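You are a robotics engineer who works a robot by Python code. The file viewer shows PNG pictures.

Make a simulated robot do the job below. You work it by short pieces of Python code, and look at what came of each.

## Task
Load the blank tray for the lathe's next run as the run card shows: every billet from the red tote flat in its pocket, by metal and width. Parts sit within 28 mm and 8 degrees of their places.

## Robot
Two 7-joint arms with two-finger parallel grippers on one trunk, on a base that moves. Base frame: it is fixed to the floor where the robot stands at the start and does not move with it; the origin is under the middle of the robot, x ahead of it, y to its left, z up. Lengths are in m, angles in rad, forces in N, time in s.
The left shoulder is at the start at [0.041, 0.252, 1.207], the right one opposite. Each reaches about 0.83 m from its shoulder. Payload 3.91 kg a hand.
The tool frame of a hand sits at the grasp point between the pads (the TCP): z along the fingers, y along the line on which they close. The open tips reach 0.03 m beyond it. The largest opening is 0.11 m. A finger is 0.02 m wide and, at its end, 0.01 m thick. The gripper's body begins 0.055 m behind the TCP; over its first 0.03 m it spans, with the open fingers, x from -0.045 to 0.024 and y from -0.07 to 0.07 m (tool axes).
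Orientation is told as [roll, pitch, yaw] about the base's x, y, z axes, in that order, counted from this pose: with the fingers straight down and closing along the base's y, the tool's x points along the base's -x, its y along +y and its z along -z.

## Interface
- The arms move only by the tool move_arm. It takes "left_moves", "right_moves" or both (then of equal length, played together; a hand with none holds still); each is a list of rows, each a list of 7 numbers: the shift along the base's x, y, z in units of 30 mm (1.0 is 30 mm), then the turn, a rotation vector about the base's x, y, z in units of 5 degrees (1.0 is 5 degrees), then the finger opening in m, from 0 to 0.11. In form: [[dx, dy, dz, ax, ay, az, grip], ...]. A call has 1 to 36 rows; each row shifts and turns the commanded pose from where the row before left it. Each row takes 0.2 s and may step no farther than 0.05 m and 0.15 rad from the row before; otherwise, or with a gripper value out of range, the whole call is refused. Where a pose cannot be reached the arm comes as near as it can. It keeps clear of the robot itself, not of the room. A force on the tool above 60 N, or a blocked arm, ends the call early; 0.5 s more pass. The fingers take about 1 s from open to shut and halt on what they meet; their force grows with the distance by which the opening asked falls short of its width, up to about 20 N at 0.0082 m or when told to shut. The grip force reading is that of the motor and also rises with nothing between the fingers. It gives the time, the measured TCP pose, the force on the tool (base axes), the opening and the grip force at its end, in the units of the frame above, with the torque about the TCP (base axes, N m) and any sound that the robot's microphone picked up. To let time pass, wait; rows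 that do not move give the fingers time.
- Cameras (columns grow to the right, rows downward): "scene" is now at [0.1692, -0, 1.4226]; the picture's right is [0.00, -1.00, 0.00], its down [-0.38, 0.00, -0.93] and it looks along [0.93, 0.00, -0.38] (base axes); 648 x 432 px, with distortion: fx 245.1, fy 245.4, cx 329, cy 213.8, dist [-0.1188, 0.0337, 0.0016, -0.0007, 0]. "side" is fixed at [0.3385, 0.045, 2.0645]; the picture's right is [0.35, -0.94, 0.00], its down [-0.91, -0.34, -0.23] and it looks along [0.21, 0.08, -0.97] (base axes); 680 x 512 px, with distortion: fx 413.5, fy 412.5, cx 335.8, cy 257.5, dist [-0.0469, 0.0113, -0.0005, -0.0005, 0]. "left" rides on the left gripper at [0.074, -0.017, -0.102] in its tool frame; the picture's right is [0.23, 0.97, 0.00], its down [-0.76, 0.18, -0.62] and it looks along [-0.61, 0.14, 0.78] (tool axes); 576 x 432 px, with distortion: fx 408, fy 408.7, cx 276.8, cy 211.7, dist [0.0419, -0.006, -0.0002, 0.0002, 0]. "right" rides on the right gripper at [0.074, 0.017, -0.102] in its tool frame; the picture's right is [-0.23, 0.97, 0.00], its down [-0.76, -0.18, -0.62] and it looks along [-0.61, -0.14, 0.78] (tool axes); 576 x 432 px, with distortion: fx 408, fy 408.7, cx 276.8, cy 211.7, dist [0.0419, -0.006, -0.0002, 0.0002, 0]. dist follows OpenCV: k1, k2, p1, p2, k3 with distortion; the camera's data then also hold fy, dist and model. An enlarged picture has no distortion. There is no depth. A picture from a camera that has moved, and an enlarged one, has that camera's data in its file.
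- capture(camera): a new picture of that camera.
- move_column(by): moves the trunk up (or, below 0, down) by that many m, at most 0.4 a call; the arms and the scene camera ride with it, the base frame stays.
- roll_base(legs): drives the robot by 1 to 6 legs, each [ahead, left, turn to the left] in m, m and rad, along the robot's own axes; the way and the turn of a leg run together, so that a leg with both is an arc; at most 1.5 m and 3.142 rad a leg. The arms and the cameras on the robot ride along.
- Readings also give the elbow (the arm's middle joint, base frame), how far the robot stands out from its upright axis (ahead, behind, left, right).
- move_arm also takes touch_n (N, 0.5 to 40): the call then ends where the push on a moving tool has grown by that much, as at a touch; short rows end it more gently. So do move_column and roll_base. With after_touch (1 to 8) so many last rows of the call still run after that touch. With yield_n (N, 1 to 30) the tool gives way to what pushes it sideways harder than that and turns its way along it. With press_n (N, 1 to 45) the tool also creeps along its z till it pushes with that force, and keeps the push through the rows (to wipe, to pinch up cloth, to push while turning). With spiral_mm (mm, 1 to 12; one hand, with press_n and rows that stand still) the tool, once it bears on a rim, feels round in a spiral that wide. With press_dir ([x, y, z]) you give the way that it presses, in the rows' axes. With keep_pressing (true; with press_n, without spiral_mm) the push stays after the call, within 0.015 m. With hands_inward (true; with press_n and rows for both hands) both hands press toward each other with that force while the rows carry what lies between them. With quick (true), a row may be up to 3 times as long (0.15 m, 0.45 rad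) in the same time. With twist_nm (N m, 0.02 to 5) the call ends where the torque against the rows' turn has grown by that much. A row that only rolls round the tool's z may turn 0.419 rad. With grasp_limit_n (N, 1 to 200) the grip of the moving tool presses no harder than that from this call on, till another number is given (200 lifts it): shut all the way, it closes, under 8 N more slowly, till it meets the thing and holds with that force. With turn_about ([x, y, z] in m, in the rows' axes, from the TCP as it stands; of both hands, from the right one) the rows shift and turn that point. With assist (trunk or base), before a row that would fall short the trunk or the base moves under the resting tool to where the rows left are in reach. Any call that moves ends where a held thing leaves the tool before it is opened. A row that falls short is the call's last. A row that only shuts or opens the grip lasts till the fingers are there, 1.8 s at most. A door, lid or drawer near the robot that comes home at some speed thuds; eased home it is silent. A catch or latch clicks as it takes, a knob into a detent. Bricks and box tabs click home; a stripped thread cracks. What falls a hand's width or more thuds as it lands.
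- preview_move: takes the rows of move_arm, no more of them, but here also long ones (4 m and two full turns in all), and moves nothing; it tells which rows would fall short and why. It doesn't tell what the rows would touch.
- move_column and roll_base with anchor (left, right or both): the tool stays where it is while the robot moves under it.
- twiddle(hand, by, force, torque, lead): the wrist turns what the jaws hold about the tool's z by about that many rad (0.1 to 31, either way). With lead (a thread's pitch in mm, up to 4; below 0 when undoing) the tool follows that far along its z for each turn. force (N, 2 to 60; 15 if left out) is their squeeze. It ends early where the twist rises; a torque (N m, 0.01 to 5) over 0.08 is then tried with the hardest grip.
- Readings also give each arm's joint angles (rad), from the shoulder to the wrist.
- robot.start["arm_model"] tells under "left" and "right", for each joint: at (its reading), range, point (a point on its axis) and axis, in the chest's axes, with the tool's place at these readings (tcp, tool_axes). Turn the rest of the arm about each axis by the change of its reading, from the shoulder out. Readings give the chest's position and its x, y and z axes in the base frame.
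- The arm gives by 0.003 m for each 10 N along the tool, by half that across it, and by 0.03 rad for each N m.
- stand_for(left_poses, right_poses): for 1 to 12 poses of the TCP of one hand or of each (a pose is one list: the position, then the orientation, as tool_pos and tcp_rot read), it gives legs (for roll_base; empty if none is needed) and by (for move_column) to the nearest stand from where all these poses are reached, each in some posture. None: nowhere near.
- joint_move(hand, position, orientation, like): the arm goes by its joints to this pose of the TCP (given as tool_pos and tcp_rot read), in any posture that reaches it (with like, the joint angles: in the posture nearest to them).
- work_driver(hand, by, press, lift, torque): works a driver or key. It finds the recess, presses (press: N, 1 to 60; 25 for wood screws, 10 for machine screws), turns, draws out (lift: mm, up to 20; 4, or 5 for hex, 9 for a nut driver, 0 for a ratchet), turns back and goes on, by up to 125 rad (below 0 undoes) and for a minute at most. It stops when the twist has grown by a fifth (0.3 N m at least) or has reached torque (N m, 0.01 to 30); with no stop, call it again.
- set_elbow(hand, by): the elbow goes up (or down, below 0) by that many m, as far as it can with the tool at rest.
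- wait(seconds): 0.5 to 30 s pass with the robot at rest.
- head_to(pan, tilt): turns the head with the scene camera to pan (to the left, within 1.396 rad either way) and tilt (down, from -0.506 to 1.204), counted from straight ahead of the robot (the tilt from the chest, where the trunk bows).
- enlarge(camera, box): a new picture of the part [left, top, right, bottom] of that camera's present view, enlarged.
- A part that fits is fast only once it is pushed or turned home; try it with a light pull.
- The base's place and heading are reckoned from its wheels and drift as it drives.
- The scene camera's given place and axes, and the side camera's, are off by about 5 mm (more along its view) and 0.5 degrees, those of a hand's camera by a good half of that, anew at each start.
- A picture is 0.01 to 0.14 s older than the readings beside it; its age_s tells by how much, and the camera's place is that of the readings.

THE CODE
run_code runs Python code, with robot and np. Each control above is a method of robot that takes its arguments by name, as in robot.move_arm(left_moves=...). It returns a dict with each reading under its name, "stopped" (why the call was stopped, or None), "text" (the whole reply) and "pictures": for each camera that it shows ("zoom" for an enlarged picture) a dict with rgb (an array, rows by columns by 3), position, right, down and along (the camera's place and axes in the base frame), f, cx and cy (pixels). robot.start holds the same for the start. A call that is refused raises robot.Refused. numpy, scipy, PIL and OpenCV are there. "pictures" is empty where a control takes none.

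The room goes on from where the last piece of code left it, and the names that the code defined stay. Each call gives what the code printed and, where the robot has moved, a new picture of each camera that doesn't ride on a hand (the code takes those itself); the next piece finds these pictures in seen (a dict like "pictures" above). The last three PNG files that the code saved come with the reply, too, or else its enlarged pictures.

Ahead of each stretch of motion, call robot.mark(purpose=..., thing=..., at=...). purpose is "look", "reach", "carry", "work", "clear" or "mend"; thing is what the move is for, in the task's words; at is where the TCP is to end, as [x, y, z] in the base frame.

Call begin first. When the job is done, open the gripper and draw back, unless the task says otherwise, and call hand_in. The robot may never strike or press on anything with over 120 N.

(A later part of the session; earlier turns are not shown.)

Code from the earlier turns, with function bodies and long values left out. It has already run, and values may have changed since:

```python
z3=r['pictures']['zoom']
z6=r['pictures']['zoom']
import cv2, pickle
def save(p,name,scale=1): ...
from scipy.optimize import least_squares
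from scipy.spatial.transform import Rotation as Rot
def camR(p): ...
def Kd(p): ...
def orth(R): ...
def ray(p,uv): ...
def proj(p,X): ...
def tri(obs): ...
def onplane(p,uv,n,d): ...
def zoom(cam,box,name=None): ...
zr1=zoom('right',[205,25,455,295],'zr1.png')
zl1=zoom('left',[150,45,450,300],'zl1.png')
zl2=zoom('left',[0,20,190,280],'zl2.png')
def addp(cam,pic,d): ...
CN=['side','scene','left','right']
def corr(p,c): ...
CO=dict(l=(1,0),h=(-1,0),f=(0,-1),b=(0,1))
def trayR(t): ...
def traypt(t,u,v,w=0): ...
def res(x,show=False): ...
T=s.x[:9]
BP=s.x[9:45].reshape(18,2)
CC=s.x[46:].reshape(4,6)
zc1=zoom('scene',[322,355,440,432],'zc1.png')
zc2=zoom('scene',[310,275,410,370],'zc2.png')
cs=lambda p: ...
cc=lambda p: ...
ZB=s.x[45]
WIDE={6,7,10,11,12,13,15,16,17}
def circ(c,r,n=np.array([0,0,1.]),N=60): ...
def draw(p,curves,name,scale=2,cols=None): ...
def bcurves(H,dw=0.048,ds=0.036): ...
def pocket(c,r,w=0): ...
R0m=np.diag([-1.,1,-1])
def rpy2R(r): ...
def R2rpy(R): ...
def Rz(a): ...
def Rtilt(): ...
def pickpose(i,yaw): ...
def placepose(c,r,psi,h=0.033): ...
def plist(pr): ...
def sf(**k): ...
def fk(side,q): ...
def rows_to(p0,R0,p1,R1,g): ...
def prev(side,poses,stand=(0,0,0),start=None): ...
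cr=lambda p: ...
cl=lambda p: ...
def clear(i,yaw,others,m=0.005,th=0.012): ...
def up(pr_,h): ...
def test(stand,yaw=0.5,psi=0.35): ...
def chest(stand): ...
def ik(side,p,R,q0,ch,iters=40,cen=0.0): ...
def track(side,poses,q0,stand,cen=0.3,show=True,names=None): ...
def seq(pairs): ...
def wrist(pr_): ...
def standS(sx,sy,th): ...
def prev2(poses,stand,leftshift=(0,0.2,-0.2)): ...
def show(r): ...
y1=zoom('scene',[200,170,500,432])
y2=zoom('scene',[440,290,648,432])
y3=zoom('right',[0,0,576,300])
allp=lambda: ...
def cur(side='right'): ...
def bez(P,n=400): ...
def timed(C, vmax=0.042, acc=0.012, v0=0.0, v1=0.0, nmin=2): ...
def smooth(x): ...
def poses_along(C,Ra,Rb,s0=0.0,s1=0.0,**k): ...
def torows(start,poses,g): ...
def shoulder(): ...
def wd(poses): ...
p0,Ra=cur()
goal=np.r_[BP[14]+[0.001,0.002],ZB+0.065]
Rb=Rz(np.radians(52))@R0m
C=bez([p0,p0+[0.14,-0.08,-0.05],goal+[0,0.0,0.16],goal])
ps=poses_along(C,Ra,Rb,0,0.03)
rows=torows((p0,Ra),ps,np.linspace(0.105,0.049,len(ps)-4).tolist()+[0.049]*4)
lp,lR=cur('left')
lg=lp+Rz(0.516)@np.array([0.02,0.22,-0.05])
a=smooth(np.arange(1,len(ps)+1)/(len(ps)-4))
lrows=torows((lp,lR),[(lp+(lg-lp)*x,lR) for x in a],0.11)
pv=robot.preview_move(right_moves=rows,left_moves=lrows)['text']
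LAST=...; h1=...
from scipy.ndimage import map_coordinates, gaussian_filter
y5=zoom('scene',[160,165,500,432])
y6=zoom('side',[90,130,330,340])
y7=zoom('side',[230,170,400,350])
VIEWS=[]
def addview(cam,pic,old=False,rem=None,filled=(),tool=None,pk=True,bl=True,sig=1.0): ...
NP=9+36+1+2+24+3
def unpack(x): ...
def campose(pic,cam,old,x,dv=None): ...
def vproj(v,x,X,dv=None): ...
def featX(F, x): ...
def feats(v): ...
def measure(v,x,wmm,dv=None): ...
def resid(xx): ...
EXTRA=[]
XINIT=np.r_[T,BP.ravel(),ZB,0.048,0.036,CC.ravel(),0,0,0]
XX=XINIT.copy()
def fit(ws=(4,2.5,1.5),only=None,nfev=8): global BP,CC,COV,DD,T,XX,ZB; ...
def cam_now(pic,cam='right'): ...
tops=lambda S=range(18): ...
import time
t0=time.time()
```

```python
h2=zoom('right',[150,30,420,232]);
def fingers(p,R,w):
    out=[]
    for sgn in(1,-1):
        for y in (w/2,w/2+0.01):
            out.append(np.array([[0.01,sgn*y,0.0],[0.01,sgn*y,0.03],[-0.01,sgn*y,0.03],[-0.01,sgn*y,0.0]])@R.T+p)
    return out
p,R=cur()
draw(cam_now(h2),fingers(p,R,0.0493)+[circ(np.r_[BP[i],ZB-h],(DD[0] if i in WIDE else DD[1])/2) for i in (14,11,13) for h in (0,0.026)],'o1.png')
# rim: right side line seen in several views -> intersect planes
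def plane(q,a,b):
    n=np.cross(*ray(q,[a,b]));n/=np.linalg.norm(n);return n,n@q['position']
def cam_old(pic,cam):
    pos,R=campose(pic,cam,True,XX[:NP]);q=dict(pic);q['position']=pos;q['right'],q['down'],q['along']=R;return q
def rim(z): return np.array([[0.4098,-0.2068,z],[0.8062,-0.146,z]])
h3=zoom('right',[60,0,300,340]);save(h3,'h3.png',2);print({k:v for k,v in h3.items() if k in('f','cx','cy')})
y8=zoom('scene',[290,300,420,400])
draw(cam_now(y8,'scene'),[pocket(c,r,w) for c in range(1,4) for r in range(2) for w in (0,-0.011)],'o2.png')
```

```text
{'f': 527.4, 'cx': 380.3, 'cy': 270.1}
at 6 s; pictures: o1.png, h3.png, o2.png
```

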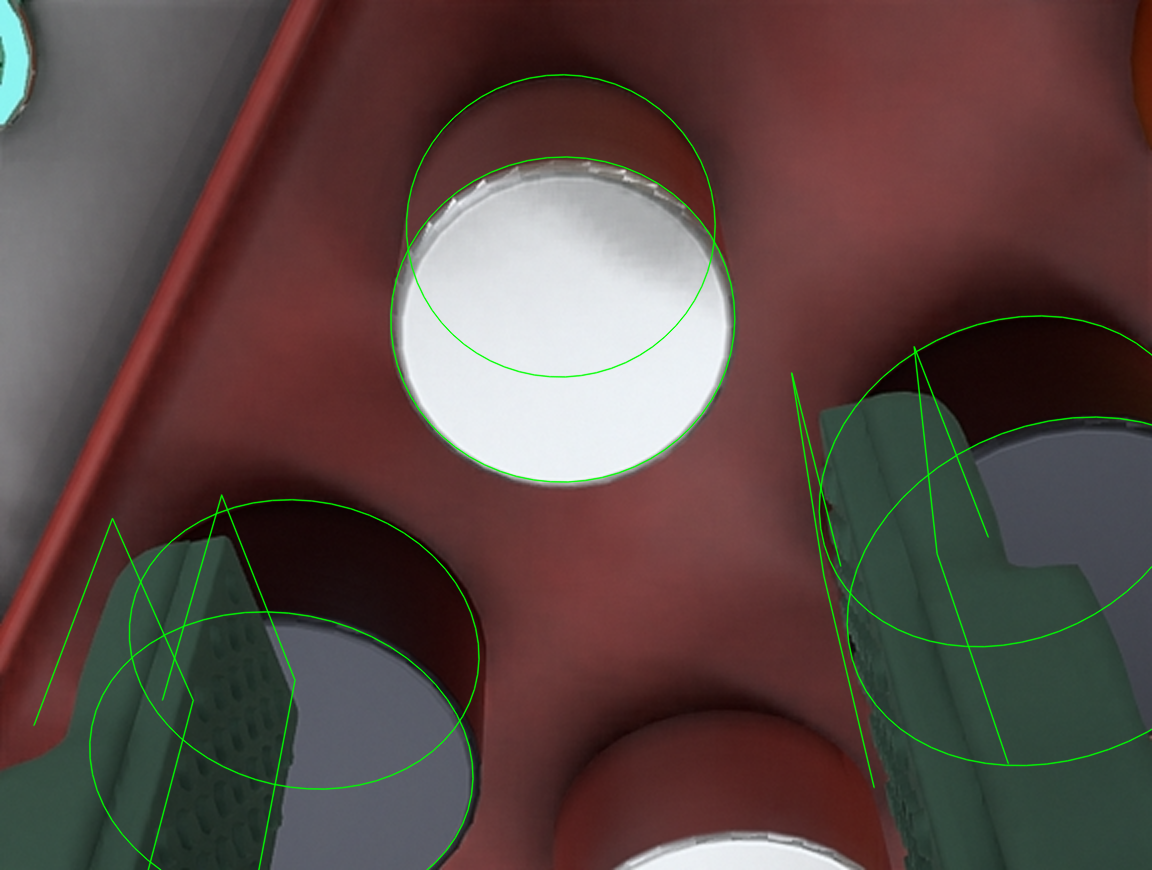

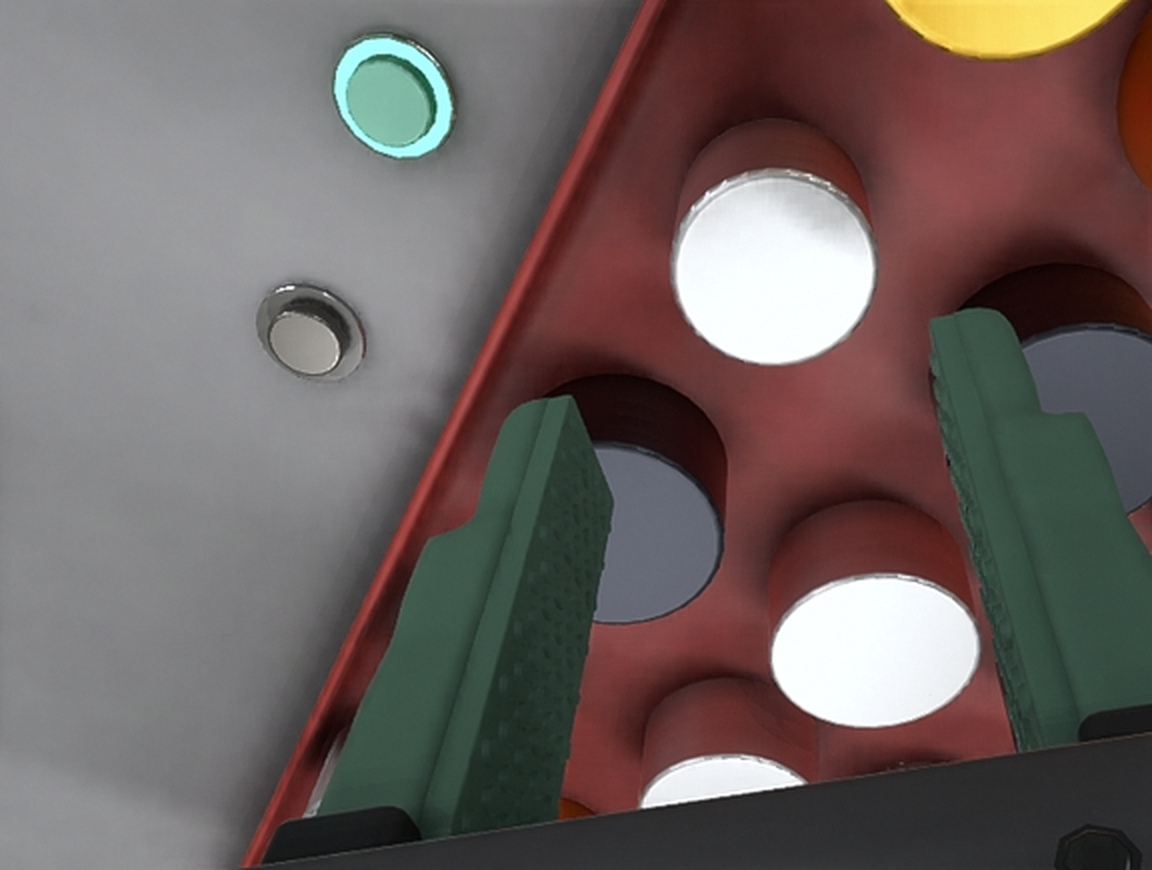

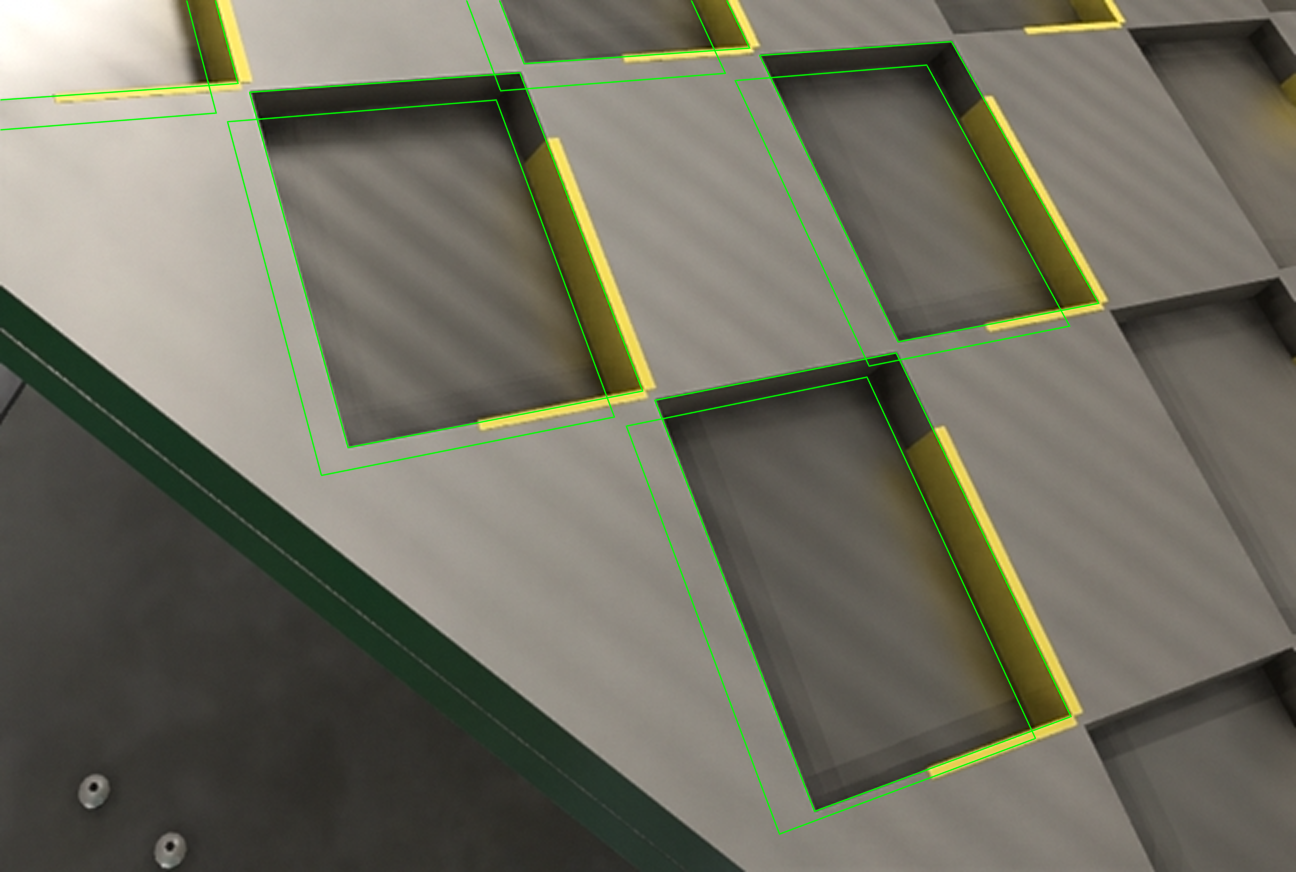

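```python
pA,RA=np.array([0.2839,0.1674,1.3406]),rpy2R([0,0,0.514])
pB,RB=cur()
FO=[(y3,pA,RA,0.11,[(-1,1,(250,372)),(-1,-1,(292,460)),(1,1,(870,240)),(1,-1,(870,342))]),(h2,pB,RB,0.0493,[(-1,1,(228,536)),(-1,-1,(298,715)),(1,1,(820,410))])]
def fres(a):
    out=[]
    for pic,p,R,w,obs in FO:
        q=cam_now(pic)
        for sy,sx,uv in obs:
            X=p+R@np.array([a[0]+sx*a[3],a[1]+sy*(w/2+a[4]),a[2]])
            out+=list(proj(q,X)[0]-((np.array(uv)+.5)/2-.5))
    return np.array(out)
def fitfing():
    s=least_squares(fres,[0,0,0.03,0.01,0]);print('tip',s.x,s.fun.round(1),np.sqrt(np.diag(np.linalg.inv(s.jac.T@s.jac))));return s.x
TIP=fitfing()
# rim line from the hand view (ridge highlight) and the overhead view
n1,d1=plane(cam_now(h3),(652/2,0),(252/2,858/2))
n2,d2=plane(cam_old(z3,'side'),(455,100),(401,455))
n3,d3=plane(cam_old(zc1,'scene'),(449,0),(633,362))
for x in (0.5,0.6):
    print(np.linalg.solve(np.array([n1,n2,[1,0,0]]),[d1,d2,x]),np.linalg.solve(np.array([n1,n3,[1,0,0]]),[d1,d3,x]))
print(BP)
```

```text
tip [-0.0034  0.0002  0.029   0.01    0.0011] [ 3.6 -0.8  4.9 -3.7  3.5 -0.   3.2 -0.3 -2.7  0.1 -1.3  1.1 -3.1  0.9] [0.0006 0.0001 0.0009 0.0001 0.0002]
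[ 0.5    -0.193   0.9135] [ 0.5    -0.1929  0.9096]
[ 0.6    -0.1773  0.9153] [ 0.6    -0.1772  0.9093]
[[ 0.73    0.0133]
 [ 0.7559 -0.0509]
 [ 0.7657 -0.1158]
 [ 0.6801  0.004 ]
 [ 0.6925 -0.0881]
 [ 0.6903 -0.139 ]
 [ 0.6142 -0.006 ]
 [ 0.624  -0.0711]
 [ 0.6328 -0.1458]
 [ 0.5452 -0.0238]
 [ 0.5581 -0.081 ]
 [ 0.5683 -0.1462]
 [ 0.4823 -0.0261]
 [ 0.4924 -0.0912]
 [ 0.5019 -0.156 ]
 [ 0.4166 -0.0363]
 [ 0.4299 -0.1054]
 [ 0.436  -0.1661]]
at 6 s; pictures: none, as the robot has not moved
```

```python
for pic,p,R,w,obs in FO: print(R.T@(pic['position']-p), camR(pic)@R)
h4=zoom('right',[140,100,420,310]);save(h4,'h4.png',2)
def fextra(x):
    out=[]
    for pic,p,R,w,obs in FO:
        pos,Rc=campose(pic,'right',False,x)
        for sy,sx,uv in obs:
            Xc=Rc@(p+R@np.array([sx*0.01,sy*(w/2+0.0008),0.03])-pos)
            e=np.array([pic['f']*Xc[0]/Xc[2]+pic['cx'],pic['f']*Xc[1]/Xc[2]+pic['cy']])-((np.array(uv)+.5)/2-.5)
            out+=list(e*Xc[2]/pic['f']/(0.0016 if w>0.1 else 0.001))
    return np.array(out)
EXTRA[:]=[fextra]
fit((1.5,));TIP=fitfing()
```

```text
[ 0.0731  0.0165 -0.1012] [[-0.2283  0.9736 -0.0006]
 [-0.7621 -0.1791 -0.6222]
 [-0.6058 -0.1414  0.7829]]
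[ 0.0738  0.0183 -0.1019] [[-0.228   0.9737 -0.0014]
 [-0.7606 -0.179  -0.6241]
 [-0.6079 -0.1413  0.7814]]
T [ 0.3539  0.5077  1.2079  0.1511  0.5083 -0.0001  0.0982  0.0983  0.0477] [ 8.6597 29.1237 -0.0079] sd [0.0011 0.0009 0.0013]
ZB 0.9208 +- 0.0012 D [0.047  0.0353] drift [-0.0011  0.0017 -0.0002] b14 [ 0.5005 -0.1579] [0.0008 0.0007]
right cam [-0.0003 -0.0047 -0.0023 -0.0018  0.002  -0.0004] [0.0005 0.0005 0.0014 0.0014 0.0013 0.0015]
  side 522 0.12;  side 324 0.09;  side 561 0.11;  scene 162 0.45;  scene 306 0.25;  scene 457 0.11;  left 144 0.09;  left 301 0.11;  right 449 0.18;  scene 433 0.10;  scene 310 0.20;  right 439 0.10;  right 130 0.46;
tip [-0.0009  0.0001  0.0309  0.01    0.0011] [ 3.6 -0.8  4.9 -3.7  3.5 -0.   3.2 -0.3 -2.7  0.1 -1.3  1.1 -3.1  0.9] [0.0006 0.0001 0.0009 0.0001 0.0002]
at 6 s; pictures: h4.png
```

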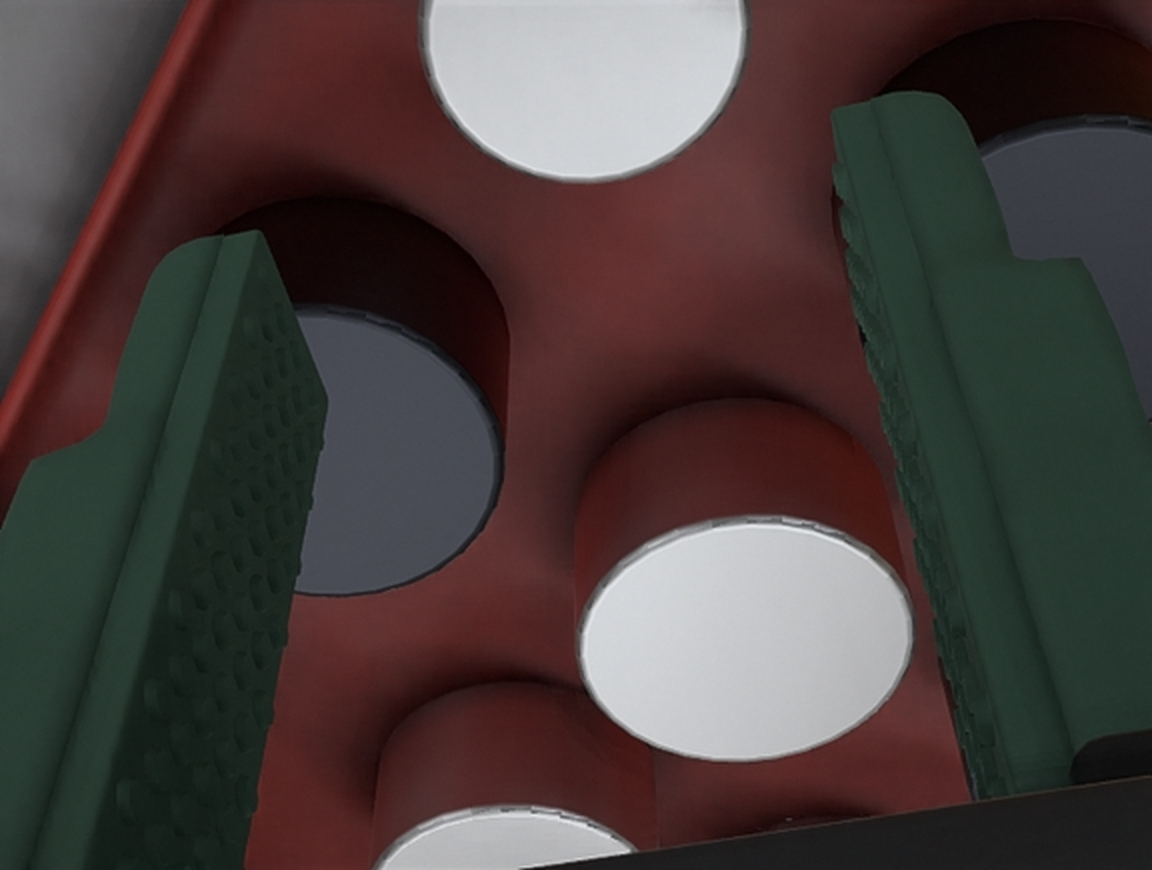

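```python
MR=orth(np.array([[-0.228,0.9737,0],[-0.7613,-0.1785,-0.6232],[-0.6069,-0.1413,0.7821]]));MP=np.array([0.0735,0.0172,-0.1016])
def toolof(pic):
    R=orth(camR(pic)).T@MR;return pic['position']-R@MP,R
for k,(pic,p,R,w,obs) in enumerate(FO):
    p2,R2=toolof(pic);print(p2-p,Rot.from_matrix(R2@R.T).as_rotvec());FO[k]=(pic,p2,R2,w,obs)
fit((1.5,));TIP=fitfing()
def here():
    return toolof(robot.capture(camera='right')['pictures']['right'])
print(here()[0],goal)
GD=0.0115;HB=0.0265;PD=0.012
def grasp_pose(i,yaw): return np.r_[BP[i],ZB-GD+0.0305],Rz(yaw)@R0m
gp,gR=grasp_pose(14,np.radians(52));st=here()
C=bez([st[0],np.r_[gp[:2],st[0][2]-0.015],gp+[0,0,0.02],gp])
ps=poses_along(C,st[1],gR,acc=0.008);rows=torows(st,ps,0.049);print(len(rows),gp)
robot.mark(purpose='reach',thing='slim aluminium billet in the red tote',at=[float(v) for v in gp])
LAST=robot.move_arm(right_moves=rows);show(LAST)
g1=zoom('right',[0,0,576,432]);p,R=toolof(g1);print(p-gp,R2rpy(R))
draw(cam_now(g1),tops()+fingers(p,R,0.049),'o1.png')
```

```text
[ 0.0005 -0.0005 -0.0005] [-0.0001  0.0013 -0.0004]
[-0.001   0.0006  0.0004] [ 0.0015 -0.0002 -0.0002]
T [ 0.354   0.5081  1.2075  0.1508  0.5083 -0.0001  0.0982  0.0982  0.0477] [ 8.6386 29.1256 -0.0044] sd [0.0011 0.0009 0.0013]
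ZB 0.9204 +- 0.0012 D [0.047  0.0353] drift [-0.0014  0.0019 -0.0002] b14 [ 0.5003 -0.1574] [0.0008 0.0007]
right cam [ 0.0002 -0.0048 -0.0019 -0.0018  0.0022 -0.0007] [0.0005 0.0005 0.0014 0.0014 0.0013 0.0015]
  side 522 0.11;  side 324 0.10;  side 561 0.10;  scene 162 0.49;  scene 306 0.25;  scene 457 0.10;  left 144 0.10;  left 301 0.10;  right 449 0.19;  scene 433 0.10;  scene 310 0.20;  right 440 0.10;  right 131 0.46;
tip [0.0003 0.0001 0.0291 0.0099 0.0006] [-0.6 -0.3  0.8 -3.4  0.4  0.3  0.4 -0.2 -0.7 -0.1  0.6  1.2 -0.2  0.5] [0.0005 0.0001 0.0009 0.0001 0.0002]
[ 0.5054 -0.1561  0.9901] [ 0.5046 -0.1572  0.989 ]
6 [ 0.5003 -0.1574  0.9394]
{'t': 8.2, 'stopped': None, 'right_tool_pos': [0.4974, -0.1583, 0.9382], 'right_tcp_rot': [-0.001, -0.004, 0.906], 'right_force': [-0.3, 0.0, 0.1], 'right_grip_width': 0.0493, 'right_finger_force': 0.2, 'right_joint angles': [1.948, 1.726, -1.857, 2.126, 1.435, -1.367, 0.024], 'right_elbow': [0.2975, -0.3818, 1.1948], 'chest position': [0.0081, 0.1293, 1.2106]}
[-0.0023 -0.0005  0.0002] [-0.0005 -0.0012  0.9074]
at 8 s; pictures: scene, side, o1.png
```

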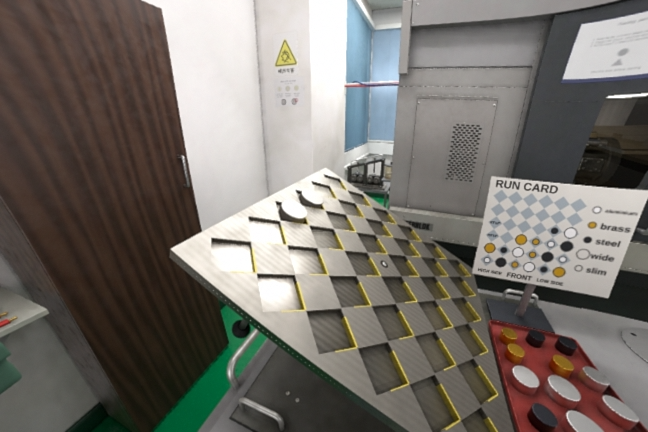

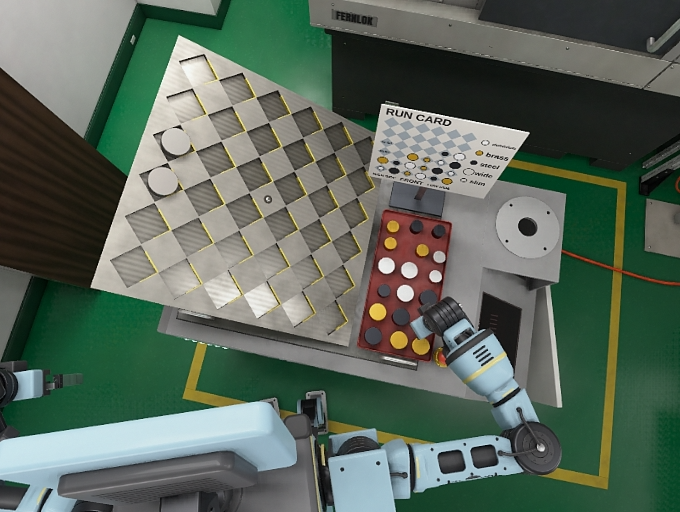

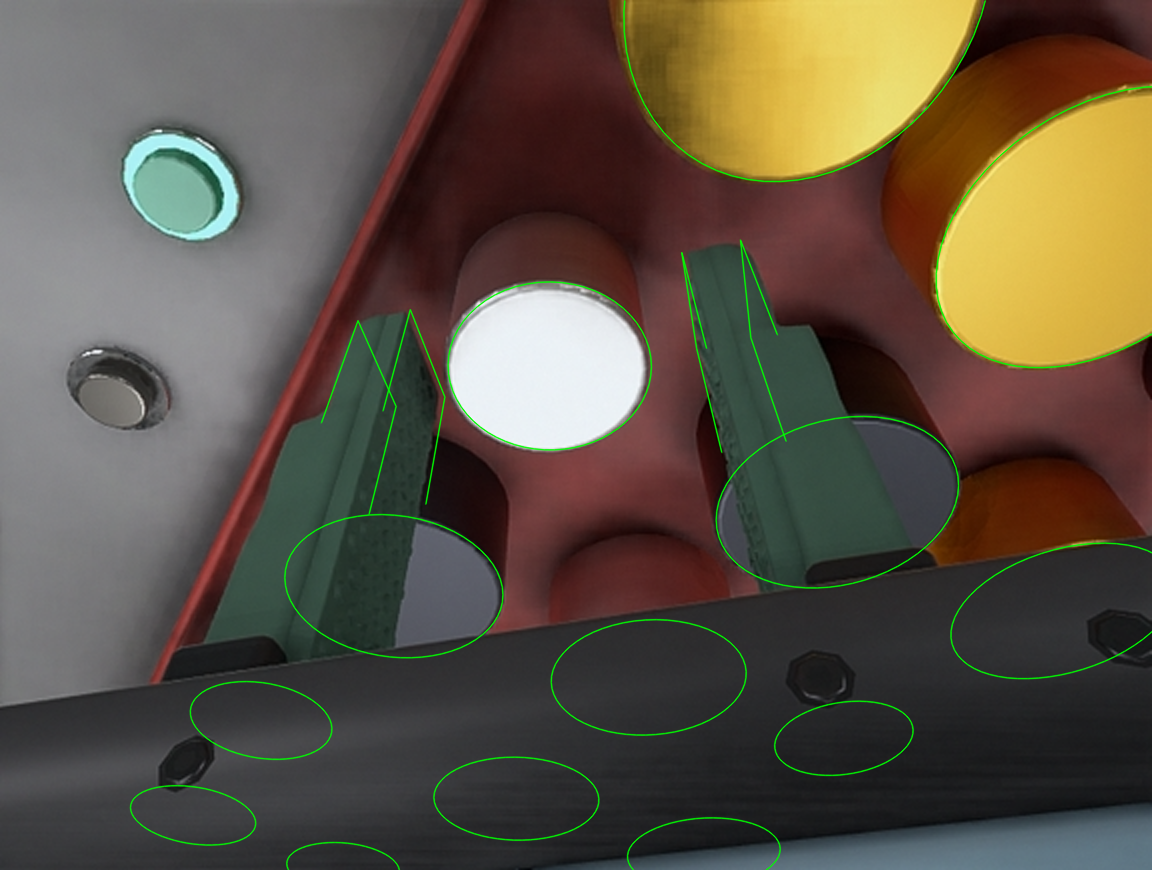

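```python
REM=set(range(18));FILLED=set();LOG=[]
RAD=lambda i:0.0238 if i in WIDE else 0.018
CARD0=np.array([0.8126-0.004,0.1223,1.016]);CARDN=np.cross(np.array([0.047,-0.314,0]),np.array([0.047,0.008,0.265]));CARDN/=np.linalg.norm(CARDN);CARDN*=-np.sign(CARDN[0])
def toolpts(w,held=None):
    P=[[sx*0.011,sy*(w/2+t),0.0305] for sx in(-1,0,1) for sy in(-1,1) for t in(0,0.012)]
    if held is not None: P+=[[RAD(held)*np.cos(a),RAD(held)*np.sin(a),0.0305-GD+HB] for a in np.linspace(0,6.28,12,endpoint=False)]
    Bd=[[x,y,z] for x in(-0.045,0.024) for y in(-0.072,0,0.072) for z in(-0.055,-0.1)]+[[0.1,0.017,-0.09]]+[[0.068*np.cos(a),0.068*np.sin(a),z] for a in np.linspace(0,6.28,8,endpoint=False) for z in(-0.15,-0.24)]
    return np.array(P),np.array(Bd)
def clearance(poses,w,held=None,skipb=(),skipp=()):
    P,Bd=toolpts(w,held);TR=trayR(T);out=[]
    for p,R in poses:
        X=np.r_[P,Bd]@R.T+p;cb=ct=cp=1
        for j in REM-set(skipb):
            dr=np.linalg.norm(X[:,:2]-BP[j],axis=1)-RAD(j);dz=X[:,2]-ZB;cb=min(cb,np.hypot(np.maximum(dr,0),np.maximum(dz,0)).min())
        U=(X-T[:3])@TR;du=np.maximum(U[:,0]-0.56,0);ct=np.where(du>0,np.hypot(du,np.maximum(U[:,2],0)),U[:,2]).min()
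        for (c,r) in (FILLED|{(0,2),(0,3)})-set(skipp):
            dr=np.hypot(U[:,0]-c*T[6]-0.015,U[:,1]-r*T[7])-0.033;cp=min(cp,np.hypot(np.maximum(dr,0),np.maximum(U[:,2]-0.017,0)).min())
        k=(X[:,2]>1.0)&(X[:,1]<0.15)&(X[:,1]>-0.22);cc_=((X[k]-CARD0)@CARDN).min() if k.any() else 1
        out.append([cb,ct,cp,cc_])
    return np.round(np.array(out)*1000).astype(int)
def seat_pose(i,cr_,psi,boff):
    c,r=cr_;dl=T[8]-np.sqrt(2)*(RAD(i)+0.003);R=Rtilt()@Rz(psi)@R0m
    return traypt(T,c*T[6]+dl,r*T[7],-PD)-R@boff,R
def bulge(C,R_a,R_b,dmin=0.285):
    # push the middle of a path away from the shoulder where the wrist would come too near
    S=shoulder();t=np.linspace(0,1,len(C));rv=Rot.from_matrix(R_b@R_a.T).as_rotvec()
    zt=Rot.from_rotvec(np.outer(smooth(t),rv)).apply(R_a[:,2]);bump=np.sin(np.pi*t)**3;m=C[len(C)//2]-S;m[2]=0;m/=np.linalg.norm(m)
    for a in np.arange(0,0.1,0.005):
        C2=C+a*bump[:,None]*m;d=np.linalg.norm(C2-0.19*zt-S,axis=1)
        if d.min()>=min(dmin,d[0]-0.004,d[-1]-0.004): break
    return C2
def line(a,b,n=30): return np.linspace(a,b,n)
def carry_poses(st,seat,hover=0.018):
    n=trayR(T)[:,2];a=st[0]+[0,0,0.02];e=seat[0]+n*hover;b=e+n*0.006;D=np.linalg.norm(b-a)
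    C=bez([a,a+[0,0,0.05+0.16*D],b+n*(0.04+0.1*D),b]);C=bulge(C,st[1],seat[1])
    C=np.r_[line(st[0],a)[:-1],C,line(b,e,10)[1:]]
    return poses_along(C,st[1],seat[1],0.03,0.025,vmax=0.046,acc=0.011)
def grip_and_carry(i,cr_,psi,name,go=True):
    global LAST,BOFF,SEAT
    st=here();tgt=np.r_[BP[i],ZB-GD+0.0305];d=tgt-st[0]
    if np.linalg.norm(d)<0.0012: d=d*0
    st2=(st[0]+d,st[1]);w=2*RAD(i)
    bo=st[1].T@(np.r_[BP[i],ZB-HB]-st2[0]);bo[1]=0;seat=seat_pose(i,cr_,psi,bo)
    ps=carry_poses(st2,seat);cl_=clearance(ps,w,i,skipb=[i])
    if not go: print(len(ps),wd(ps));print(cl_.T);print(robot.preview_move(right_moves=torows(st,ps,w-0.011))['text']);return
    robot.mark(purpose='reach',thing=name,at=[float(v) for v in st2[0]])
    rows=([rows_to(*st,*st2,w+0.002)] if d.any() else [])+[[0,0,0,0,0,0,w-0.011]]
    LAST=robot.move_arm(right_moves=rows);st=here()
    print('grip',LAST['right_grip_width'],LAST['right_finger_force'],'err mm',(1000*(st[0]-tgt)).round(1),LAST['right_force'],LAST['stopped'])
    assert LAST['stopped'] is None and abs(LAST['right_grip_width']-(w-0.001))<0.0035,'grip'
    BOFF=st[1].T@(np.r_[BP[i],ZB-HB]-st[0]);BOFF[1]=0;SEAT=seat_pose(i,cr_,psi,BOFF);ps=carry_poses(st,SEAT)
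    robot.mark(purpose='carry',thing=name,at=[float(v) for v in SEAT[0]])
    LAST=robot.move_arm(right_moves=torows(st,ps,w-0.011));REM.discard(i);e=here()
    print('carried',len(ps),LAST['stopped'],LAST['right_grip_width'],LAST['right_finger_force'],LAST['right_force'],'err uvn mm',(1000*(e[0]-ps[-1][0])@trayR(T)).round(1),'rot',Rot.from_matrix(e[1]@SEAT[1].T).as_rotvec().round(3),LAST['right_joint angles'])
    assert LAST['stopped'] is None and abs(LAST['right_grip_width']-(w-0.001))<0.0035,'carry'
grip_and_carry(14,(0,0),np.radians(43),'slim aluminium billet',go=False)
```

```text
22 (np.float64(0.341), np.float64(0.55))
[[  15   17   27   51   83  112  138  161  185  214  248  284  320  357  395  433  463  492  513  522  522  521]
 [ 125  134  148  149  140  133  136  138  139  137  135  130  124  117  108   97   83   65   45   26   11    6]
 [ 581  580  578  559  531  501  468  436  404  375  347  321  294  259  226  198  174  157  144  138  127  123]
 [ 265  260  265  271  279  287  294  301  308  314  320  326  339  385  405 1000 1000 1000 1000 1000 1000 1000]]
every row is in reach
at 8 s; pictures: scene, side
```

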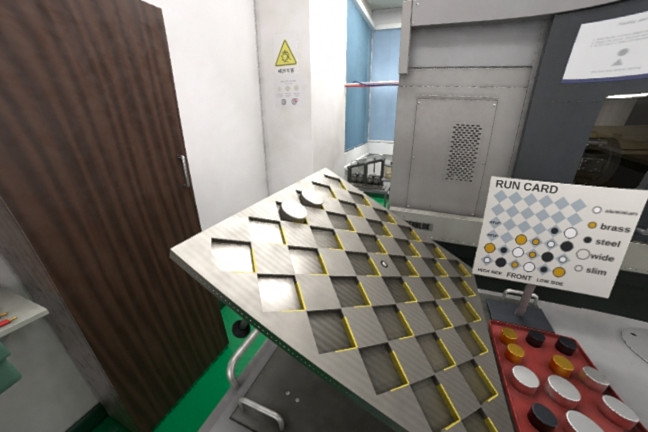

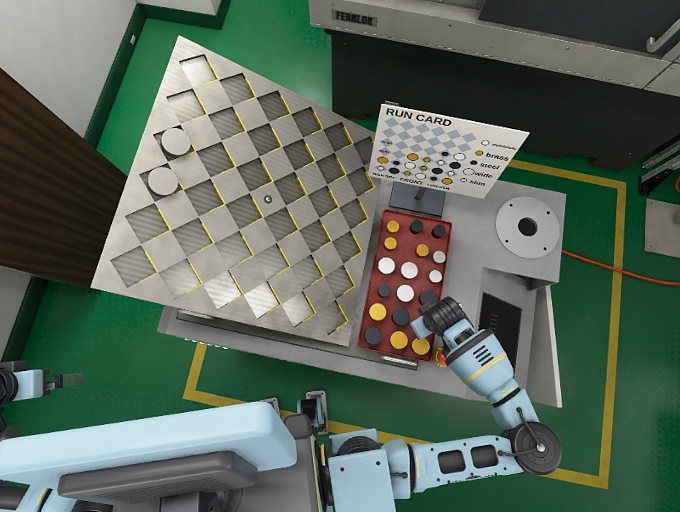

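```python
def carry_poses(st,seat,hover=0.018):
    n=trayR(T)[:,2];a=st[0]+[0,0,0.02];e=seat[0]+n*hover;b=e+n*0.006;D=np.linalg.norm(b-a)
    C=bez([a,a+[0,0,0.06+0.06*D],b+n*(0.045+0.05*D),b]);C=bulge(C,st[1],seat[1])
    C=np.r_[line(st[0],a)[:-1],C,line(b,e,10)[1:]]
    return poses_along(C,st[1],seat[1],0.03,0.025,vmax=0.046,acc=0.011)
addview('right',g1,rem=REM)
grip_and_carry(14,(0,0),np.radians(43),'slim aluminium billet',go=False)
grip_and_carry(14,(0,0),np.radians(43),'slim aluminium billet')
k1=zoom('right',[0,0,576,432]);p,R=toolof(k1)
def heldc(p,R,i): return [circ(p+R@(BOFF-[0,0,h]),RAD(i),R[:,2]) for h in(0,HB)]
draw(cam_now(k1),allp()+heldc(p,R,14),'o1.png')
```

```text
21 (np.float64(0.334), np.float64(0.55))
[[  15   18   24   47   74   99  121  144  174  210  249  288  328  369  409  442  476  503  519  522  521]
 [ 126  134  144  135  119  107  108  108  107  104  101   96   91   84   77   67   55   41   26   11    6]
 [ 581  580  573  547  514  480  445  410  377  346  317  291  266  231  201  176  157  144  138  127  123]
 [ 265  260  265  272  279  286  293  300  306  312  318  332  376  399  450 1000 1000 1000 1000 1000 1000]]
every row is in reach
grip 0.035 19.6 err mm [ 0.4 -0.6 -1.1] [0.7, 0.5, -0.9] None
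carried 21 None 0.035 20.2 [-0.3, -0.5, -0.7] err uvn mm [0.6 0.8 1. ] rot [-0.004 -0.002 -0.004] [2.302, 0.065, -1.531, 1.285, 1.922, -1.239, 0.881]
at 13 s; pictures: scene, side, o1.png
```

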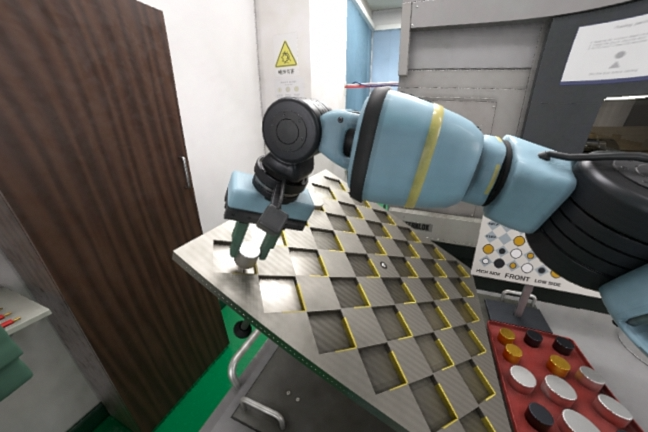

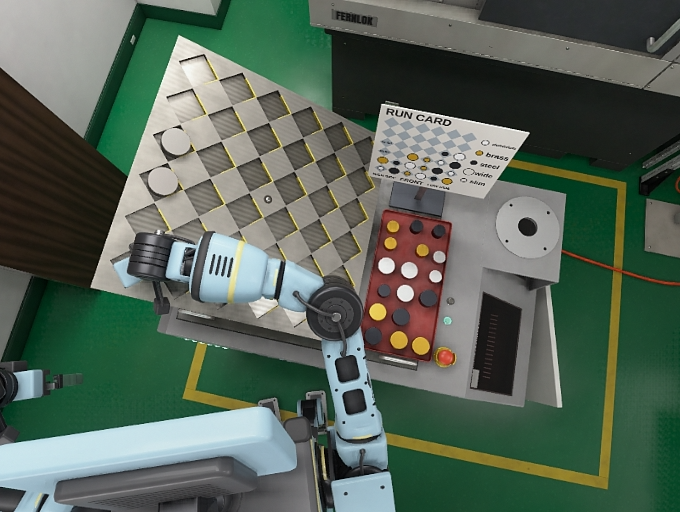

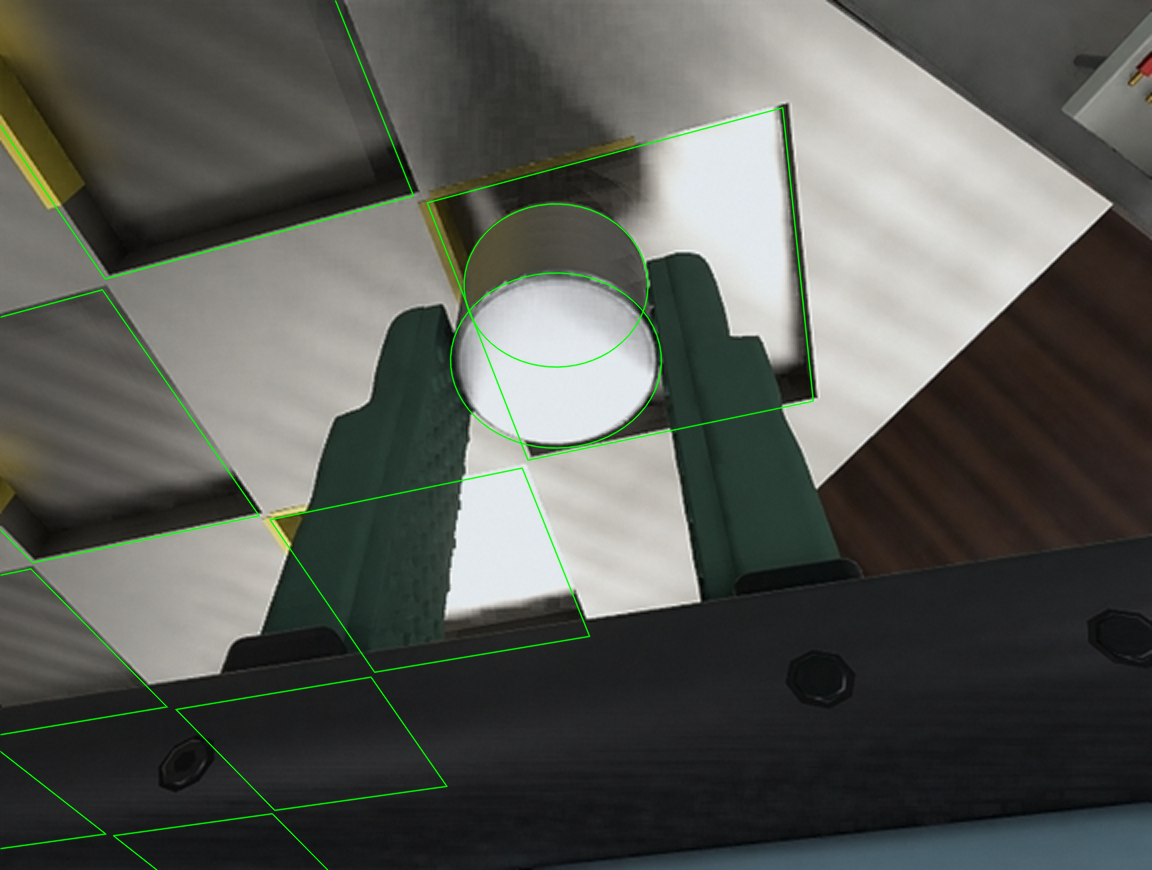

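```python
def addheld(pic,i):
    v=addview('right',pic,rem=REM,filled=FILLED,bl=False);p,R=toolof(pic);q=cam_now(pic)
    hull=cv2.convexHull(proj(q,np.concatenate(heldc(p,R,i))).astype(np.int32));m=np.zeros(v['mask'].shape,np.uint8);cv2.fillConvexPoly(m,hull,1)
    v['mask']|=cv2.dilate(m,np.ones((13,13),np.uint8))>0;return v
v=addheld(k1,14);fit((2,1.5),only=[v],nfev=5);TIP=fitfing()
def set_down(i,cr_,psi,name,over=0.002):
    global LAST,SEAT
    n=trayR(T)[:,2];SEAT=seat_pose(i,cr_,psi,BOFF);st=here();w=2*RAD(i)
    h0=(st[0]-SEAT[0])@n;hs=[h0-0.004,h0-0.009,0.005,0.0025,0.001,0.0]+list(np.arange(-0.001,-over-1e-6,-0.001))
    lat=st[0]-SEAT[0]-n*h0
    ps=[(SEAT[0]+n*h+lat*(0.3 if k==0 else 0),SEAT[1]) for k,h in enumerate(hs)]
    f0=np.array(LAST['right_force'])
    robot.mark(purpose='carry',thing=name,at=[float(v) for v in SEAT[0]])
    LAST=robot.move_arm(right_moves=torows(st,ps,w-0.011),touch_n=3.0);e=here()
    du=(e[0]-SEAT[0])@trayR(T)
    print('set',LAST['stopped'],'| uvn mm',(1000*du).round(1),'dF uvn',((np.array(LAST['right_force'])-f0)@trayR(T)).round(1),LAST['right_torque'],LAST['right_grip_width'])
    return du
set_down(14,(0,0),np.radians(43),'slim aluminium billet')
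k2=zoom('right',[150,30,450,255]);p,R=toolof(k2)
draw(cam_now(k2),allp()+heldc(p,R,14)+[pocket(0,0,-PD)],'o1.png')
k3=zoom('scene',[205,215,295,285],'k3.png')
```

```text
T [0.353  0.5079 1.2078 0.1522 0.508  0.0002 0.0982 0.0983 0.0477] [ 8.72   29.1088  0.0126] sd [0.0007 0.0007 0.0009]
ZB 0.9207 +- 0.0010 D [0.047  0.0353] drift [-0.0011  0.0013  0.0002] b14 [ 0.5004 -0.1577] [0.0007 0.0006]
right cam [ 0.0001 -0.0046 -0.0024 -0.0024  0.0018  0.0005] [0.0005 0.0005 0.0009 0.0012 0.0011 0.001 ]
  side 522 0.12;  side 324 0.09;  side 561 0.10;  scene 162 0.48;  scene 306 0.24;  scene 457 0.11;  left 144 0.10;  left 301 0.10;  right 449 0.19;  scene 433 0.10;  scene 310 0.20;  right 438 0.10;  right 131 0.44;  right 68 0.97;  right 38 0.27;
tip [0.0005 0.0001 0.0286 0.0099 0.0006] [-0.7 -0.5  0.8 -3.5  0.4  0.5  0.3  0.  -0.7 -0.3  0.5  1.2 -0.2  0.7] [0.0005 0.0001 0.0009 0.0001 0.0002]
set stopped in row 5 (right hand): the force on the tool changed by as much as was asked; the commanded pose now lies on the row's line, as far along as the tool got | uvn mm [-0.6 -0.7  3.8] dF uvn [-0.4 -0.3  0.1] [-0.02, 0.04, -0.02] 0.035
at 15 s; pictures: scene, side, o1.png, k3.png
```

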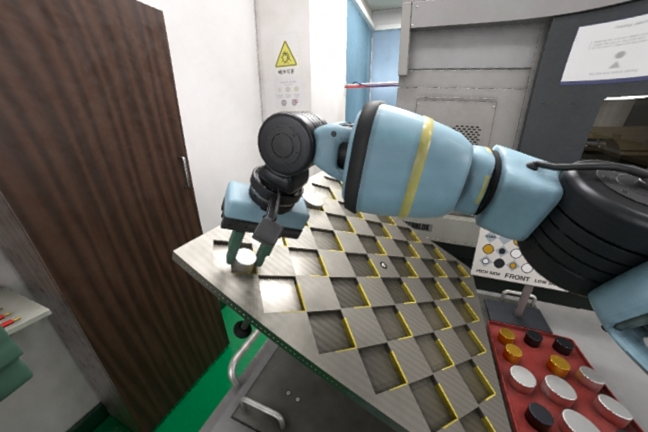

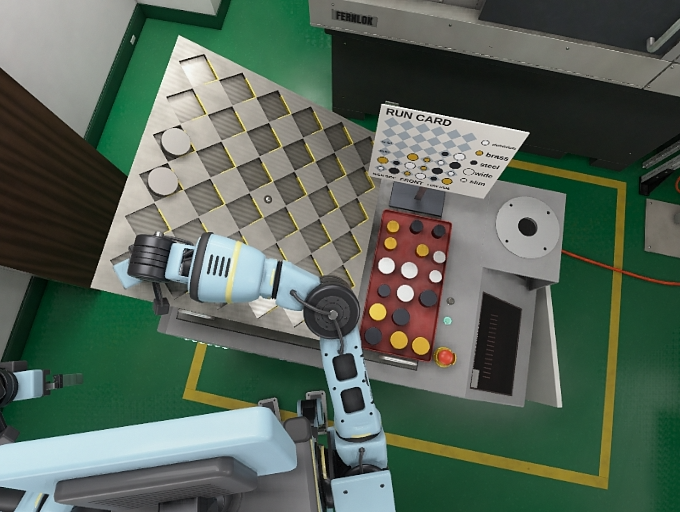

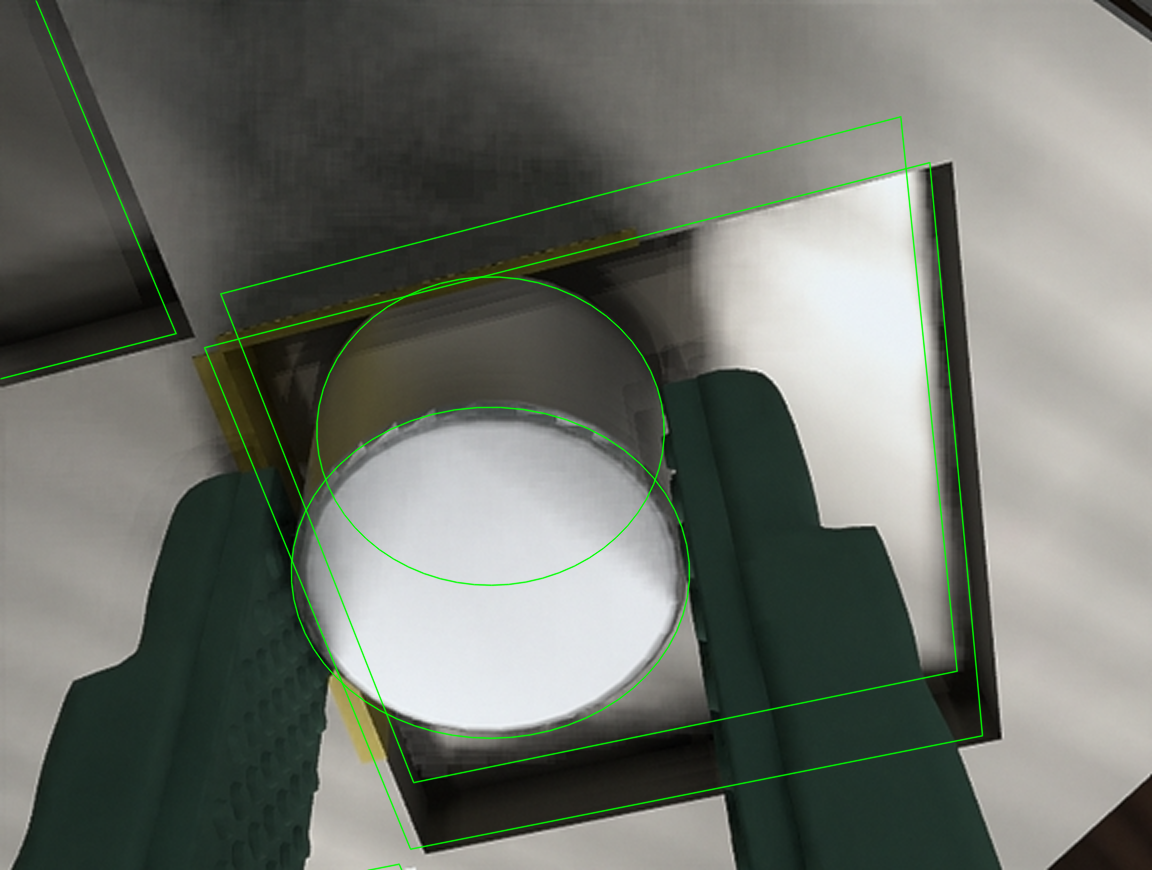

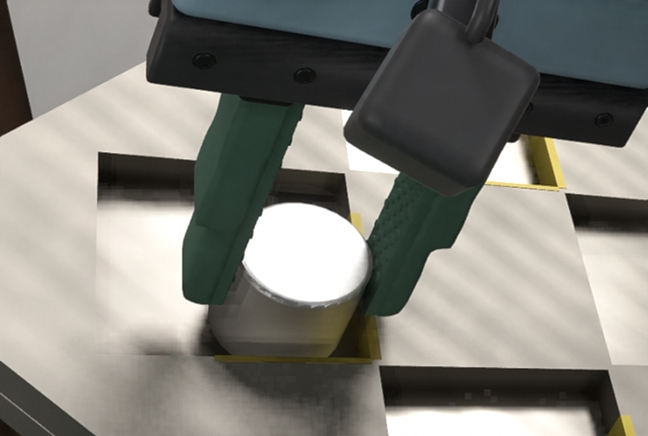

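```python
k4=zoom('right',[0,0,576,432]);p,R=toolof(k4);print(p-toolof(k2)[0],k2['age_s'],k4['age_s'],(p-SEAT[0])@trayR(T),Rot.from_matrix(R@SEAT[1].T).as_rotvec())
print(LAST['text'])
draw(cam_now(k4),allp()+heldc(p,R,14)+[pocket(0,0,-PD)],'o1.png')
k5=zoom('scene',[222,235,278,280]);draw(cam_now(k5,'scene'),allp()+heldc(p,R,14)+fingers(p,R,0.036),'o2.png')
save(k5,'k5.png',2)
```

```text
[0. 0. 0.] 0.023 0.023 [-0.0006 -0.0007  0.0038] [0.0074 0.0005 0.006 ]
t: 15.0
left_tool_pos: [0.0757, 0.5618, 1.2338]
left_tcp_rot: [0.0, 0.001, 0.515]
left_force: [0.3, -0.4, -0.4]
left_torque: [0.0, -0.01, 0.0]
left_grip_width: 0.1104
left_finger_force: 0.1
left_joint angles: [2.513, 1.304, -1.48, 2.201, -0.988, 2.007, -2.103]
left_elbow: [-0.1719, 0.6767, 1.2804]
right_tool_pos: [0.3593, 0.4758, 1.228]
right_tcp_rot: [0.392, -0.338, 0.841]
right_force: [-0.6, -0.2, -0.4]
right_torque: [-0.02, 0.04, -0.02]
right_grip_width: 0.035
right_finger_force: 19.6
right_joint angles: [2.276, 0.051, -1.536, 1.285, 1.902, -1.213, 0.88]
right_elbow: [0.411, 0.0806, 1.3371]
right joints allow a turn about the tool's z of: [2.443, -3.84]
trunk travel left (down, up): [-0.465, 0.05]
robot x, y, heading: [-0.0108, 0.1196, 0.516]
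stands out: [0.534, 0.28, 0.634, 0.314]
chest position: [0.0068, 0.1283, 1.2149]
chest axes: [[0.8272, 0.4674, -0.312], [-0.4919, 0.8706, 0.0001], [0.2717, 0.1535, 0.9501]]
head pan, tilt: [0.0, 0.389]
stopped in row 5 (right hand): the force on the tool changed by as much as was asked; the commanded pose now lies on the row's line, as far along as the tool got
at 15 s; pictures: o1.png, o2.png, k5.png
```

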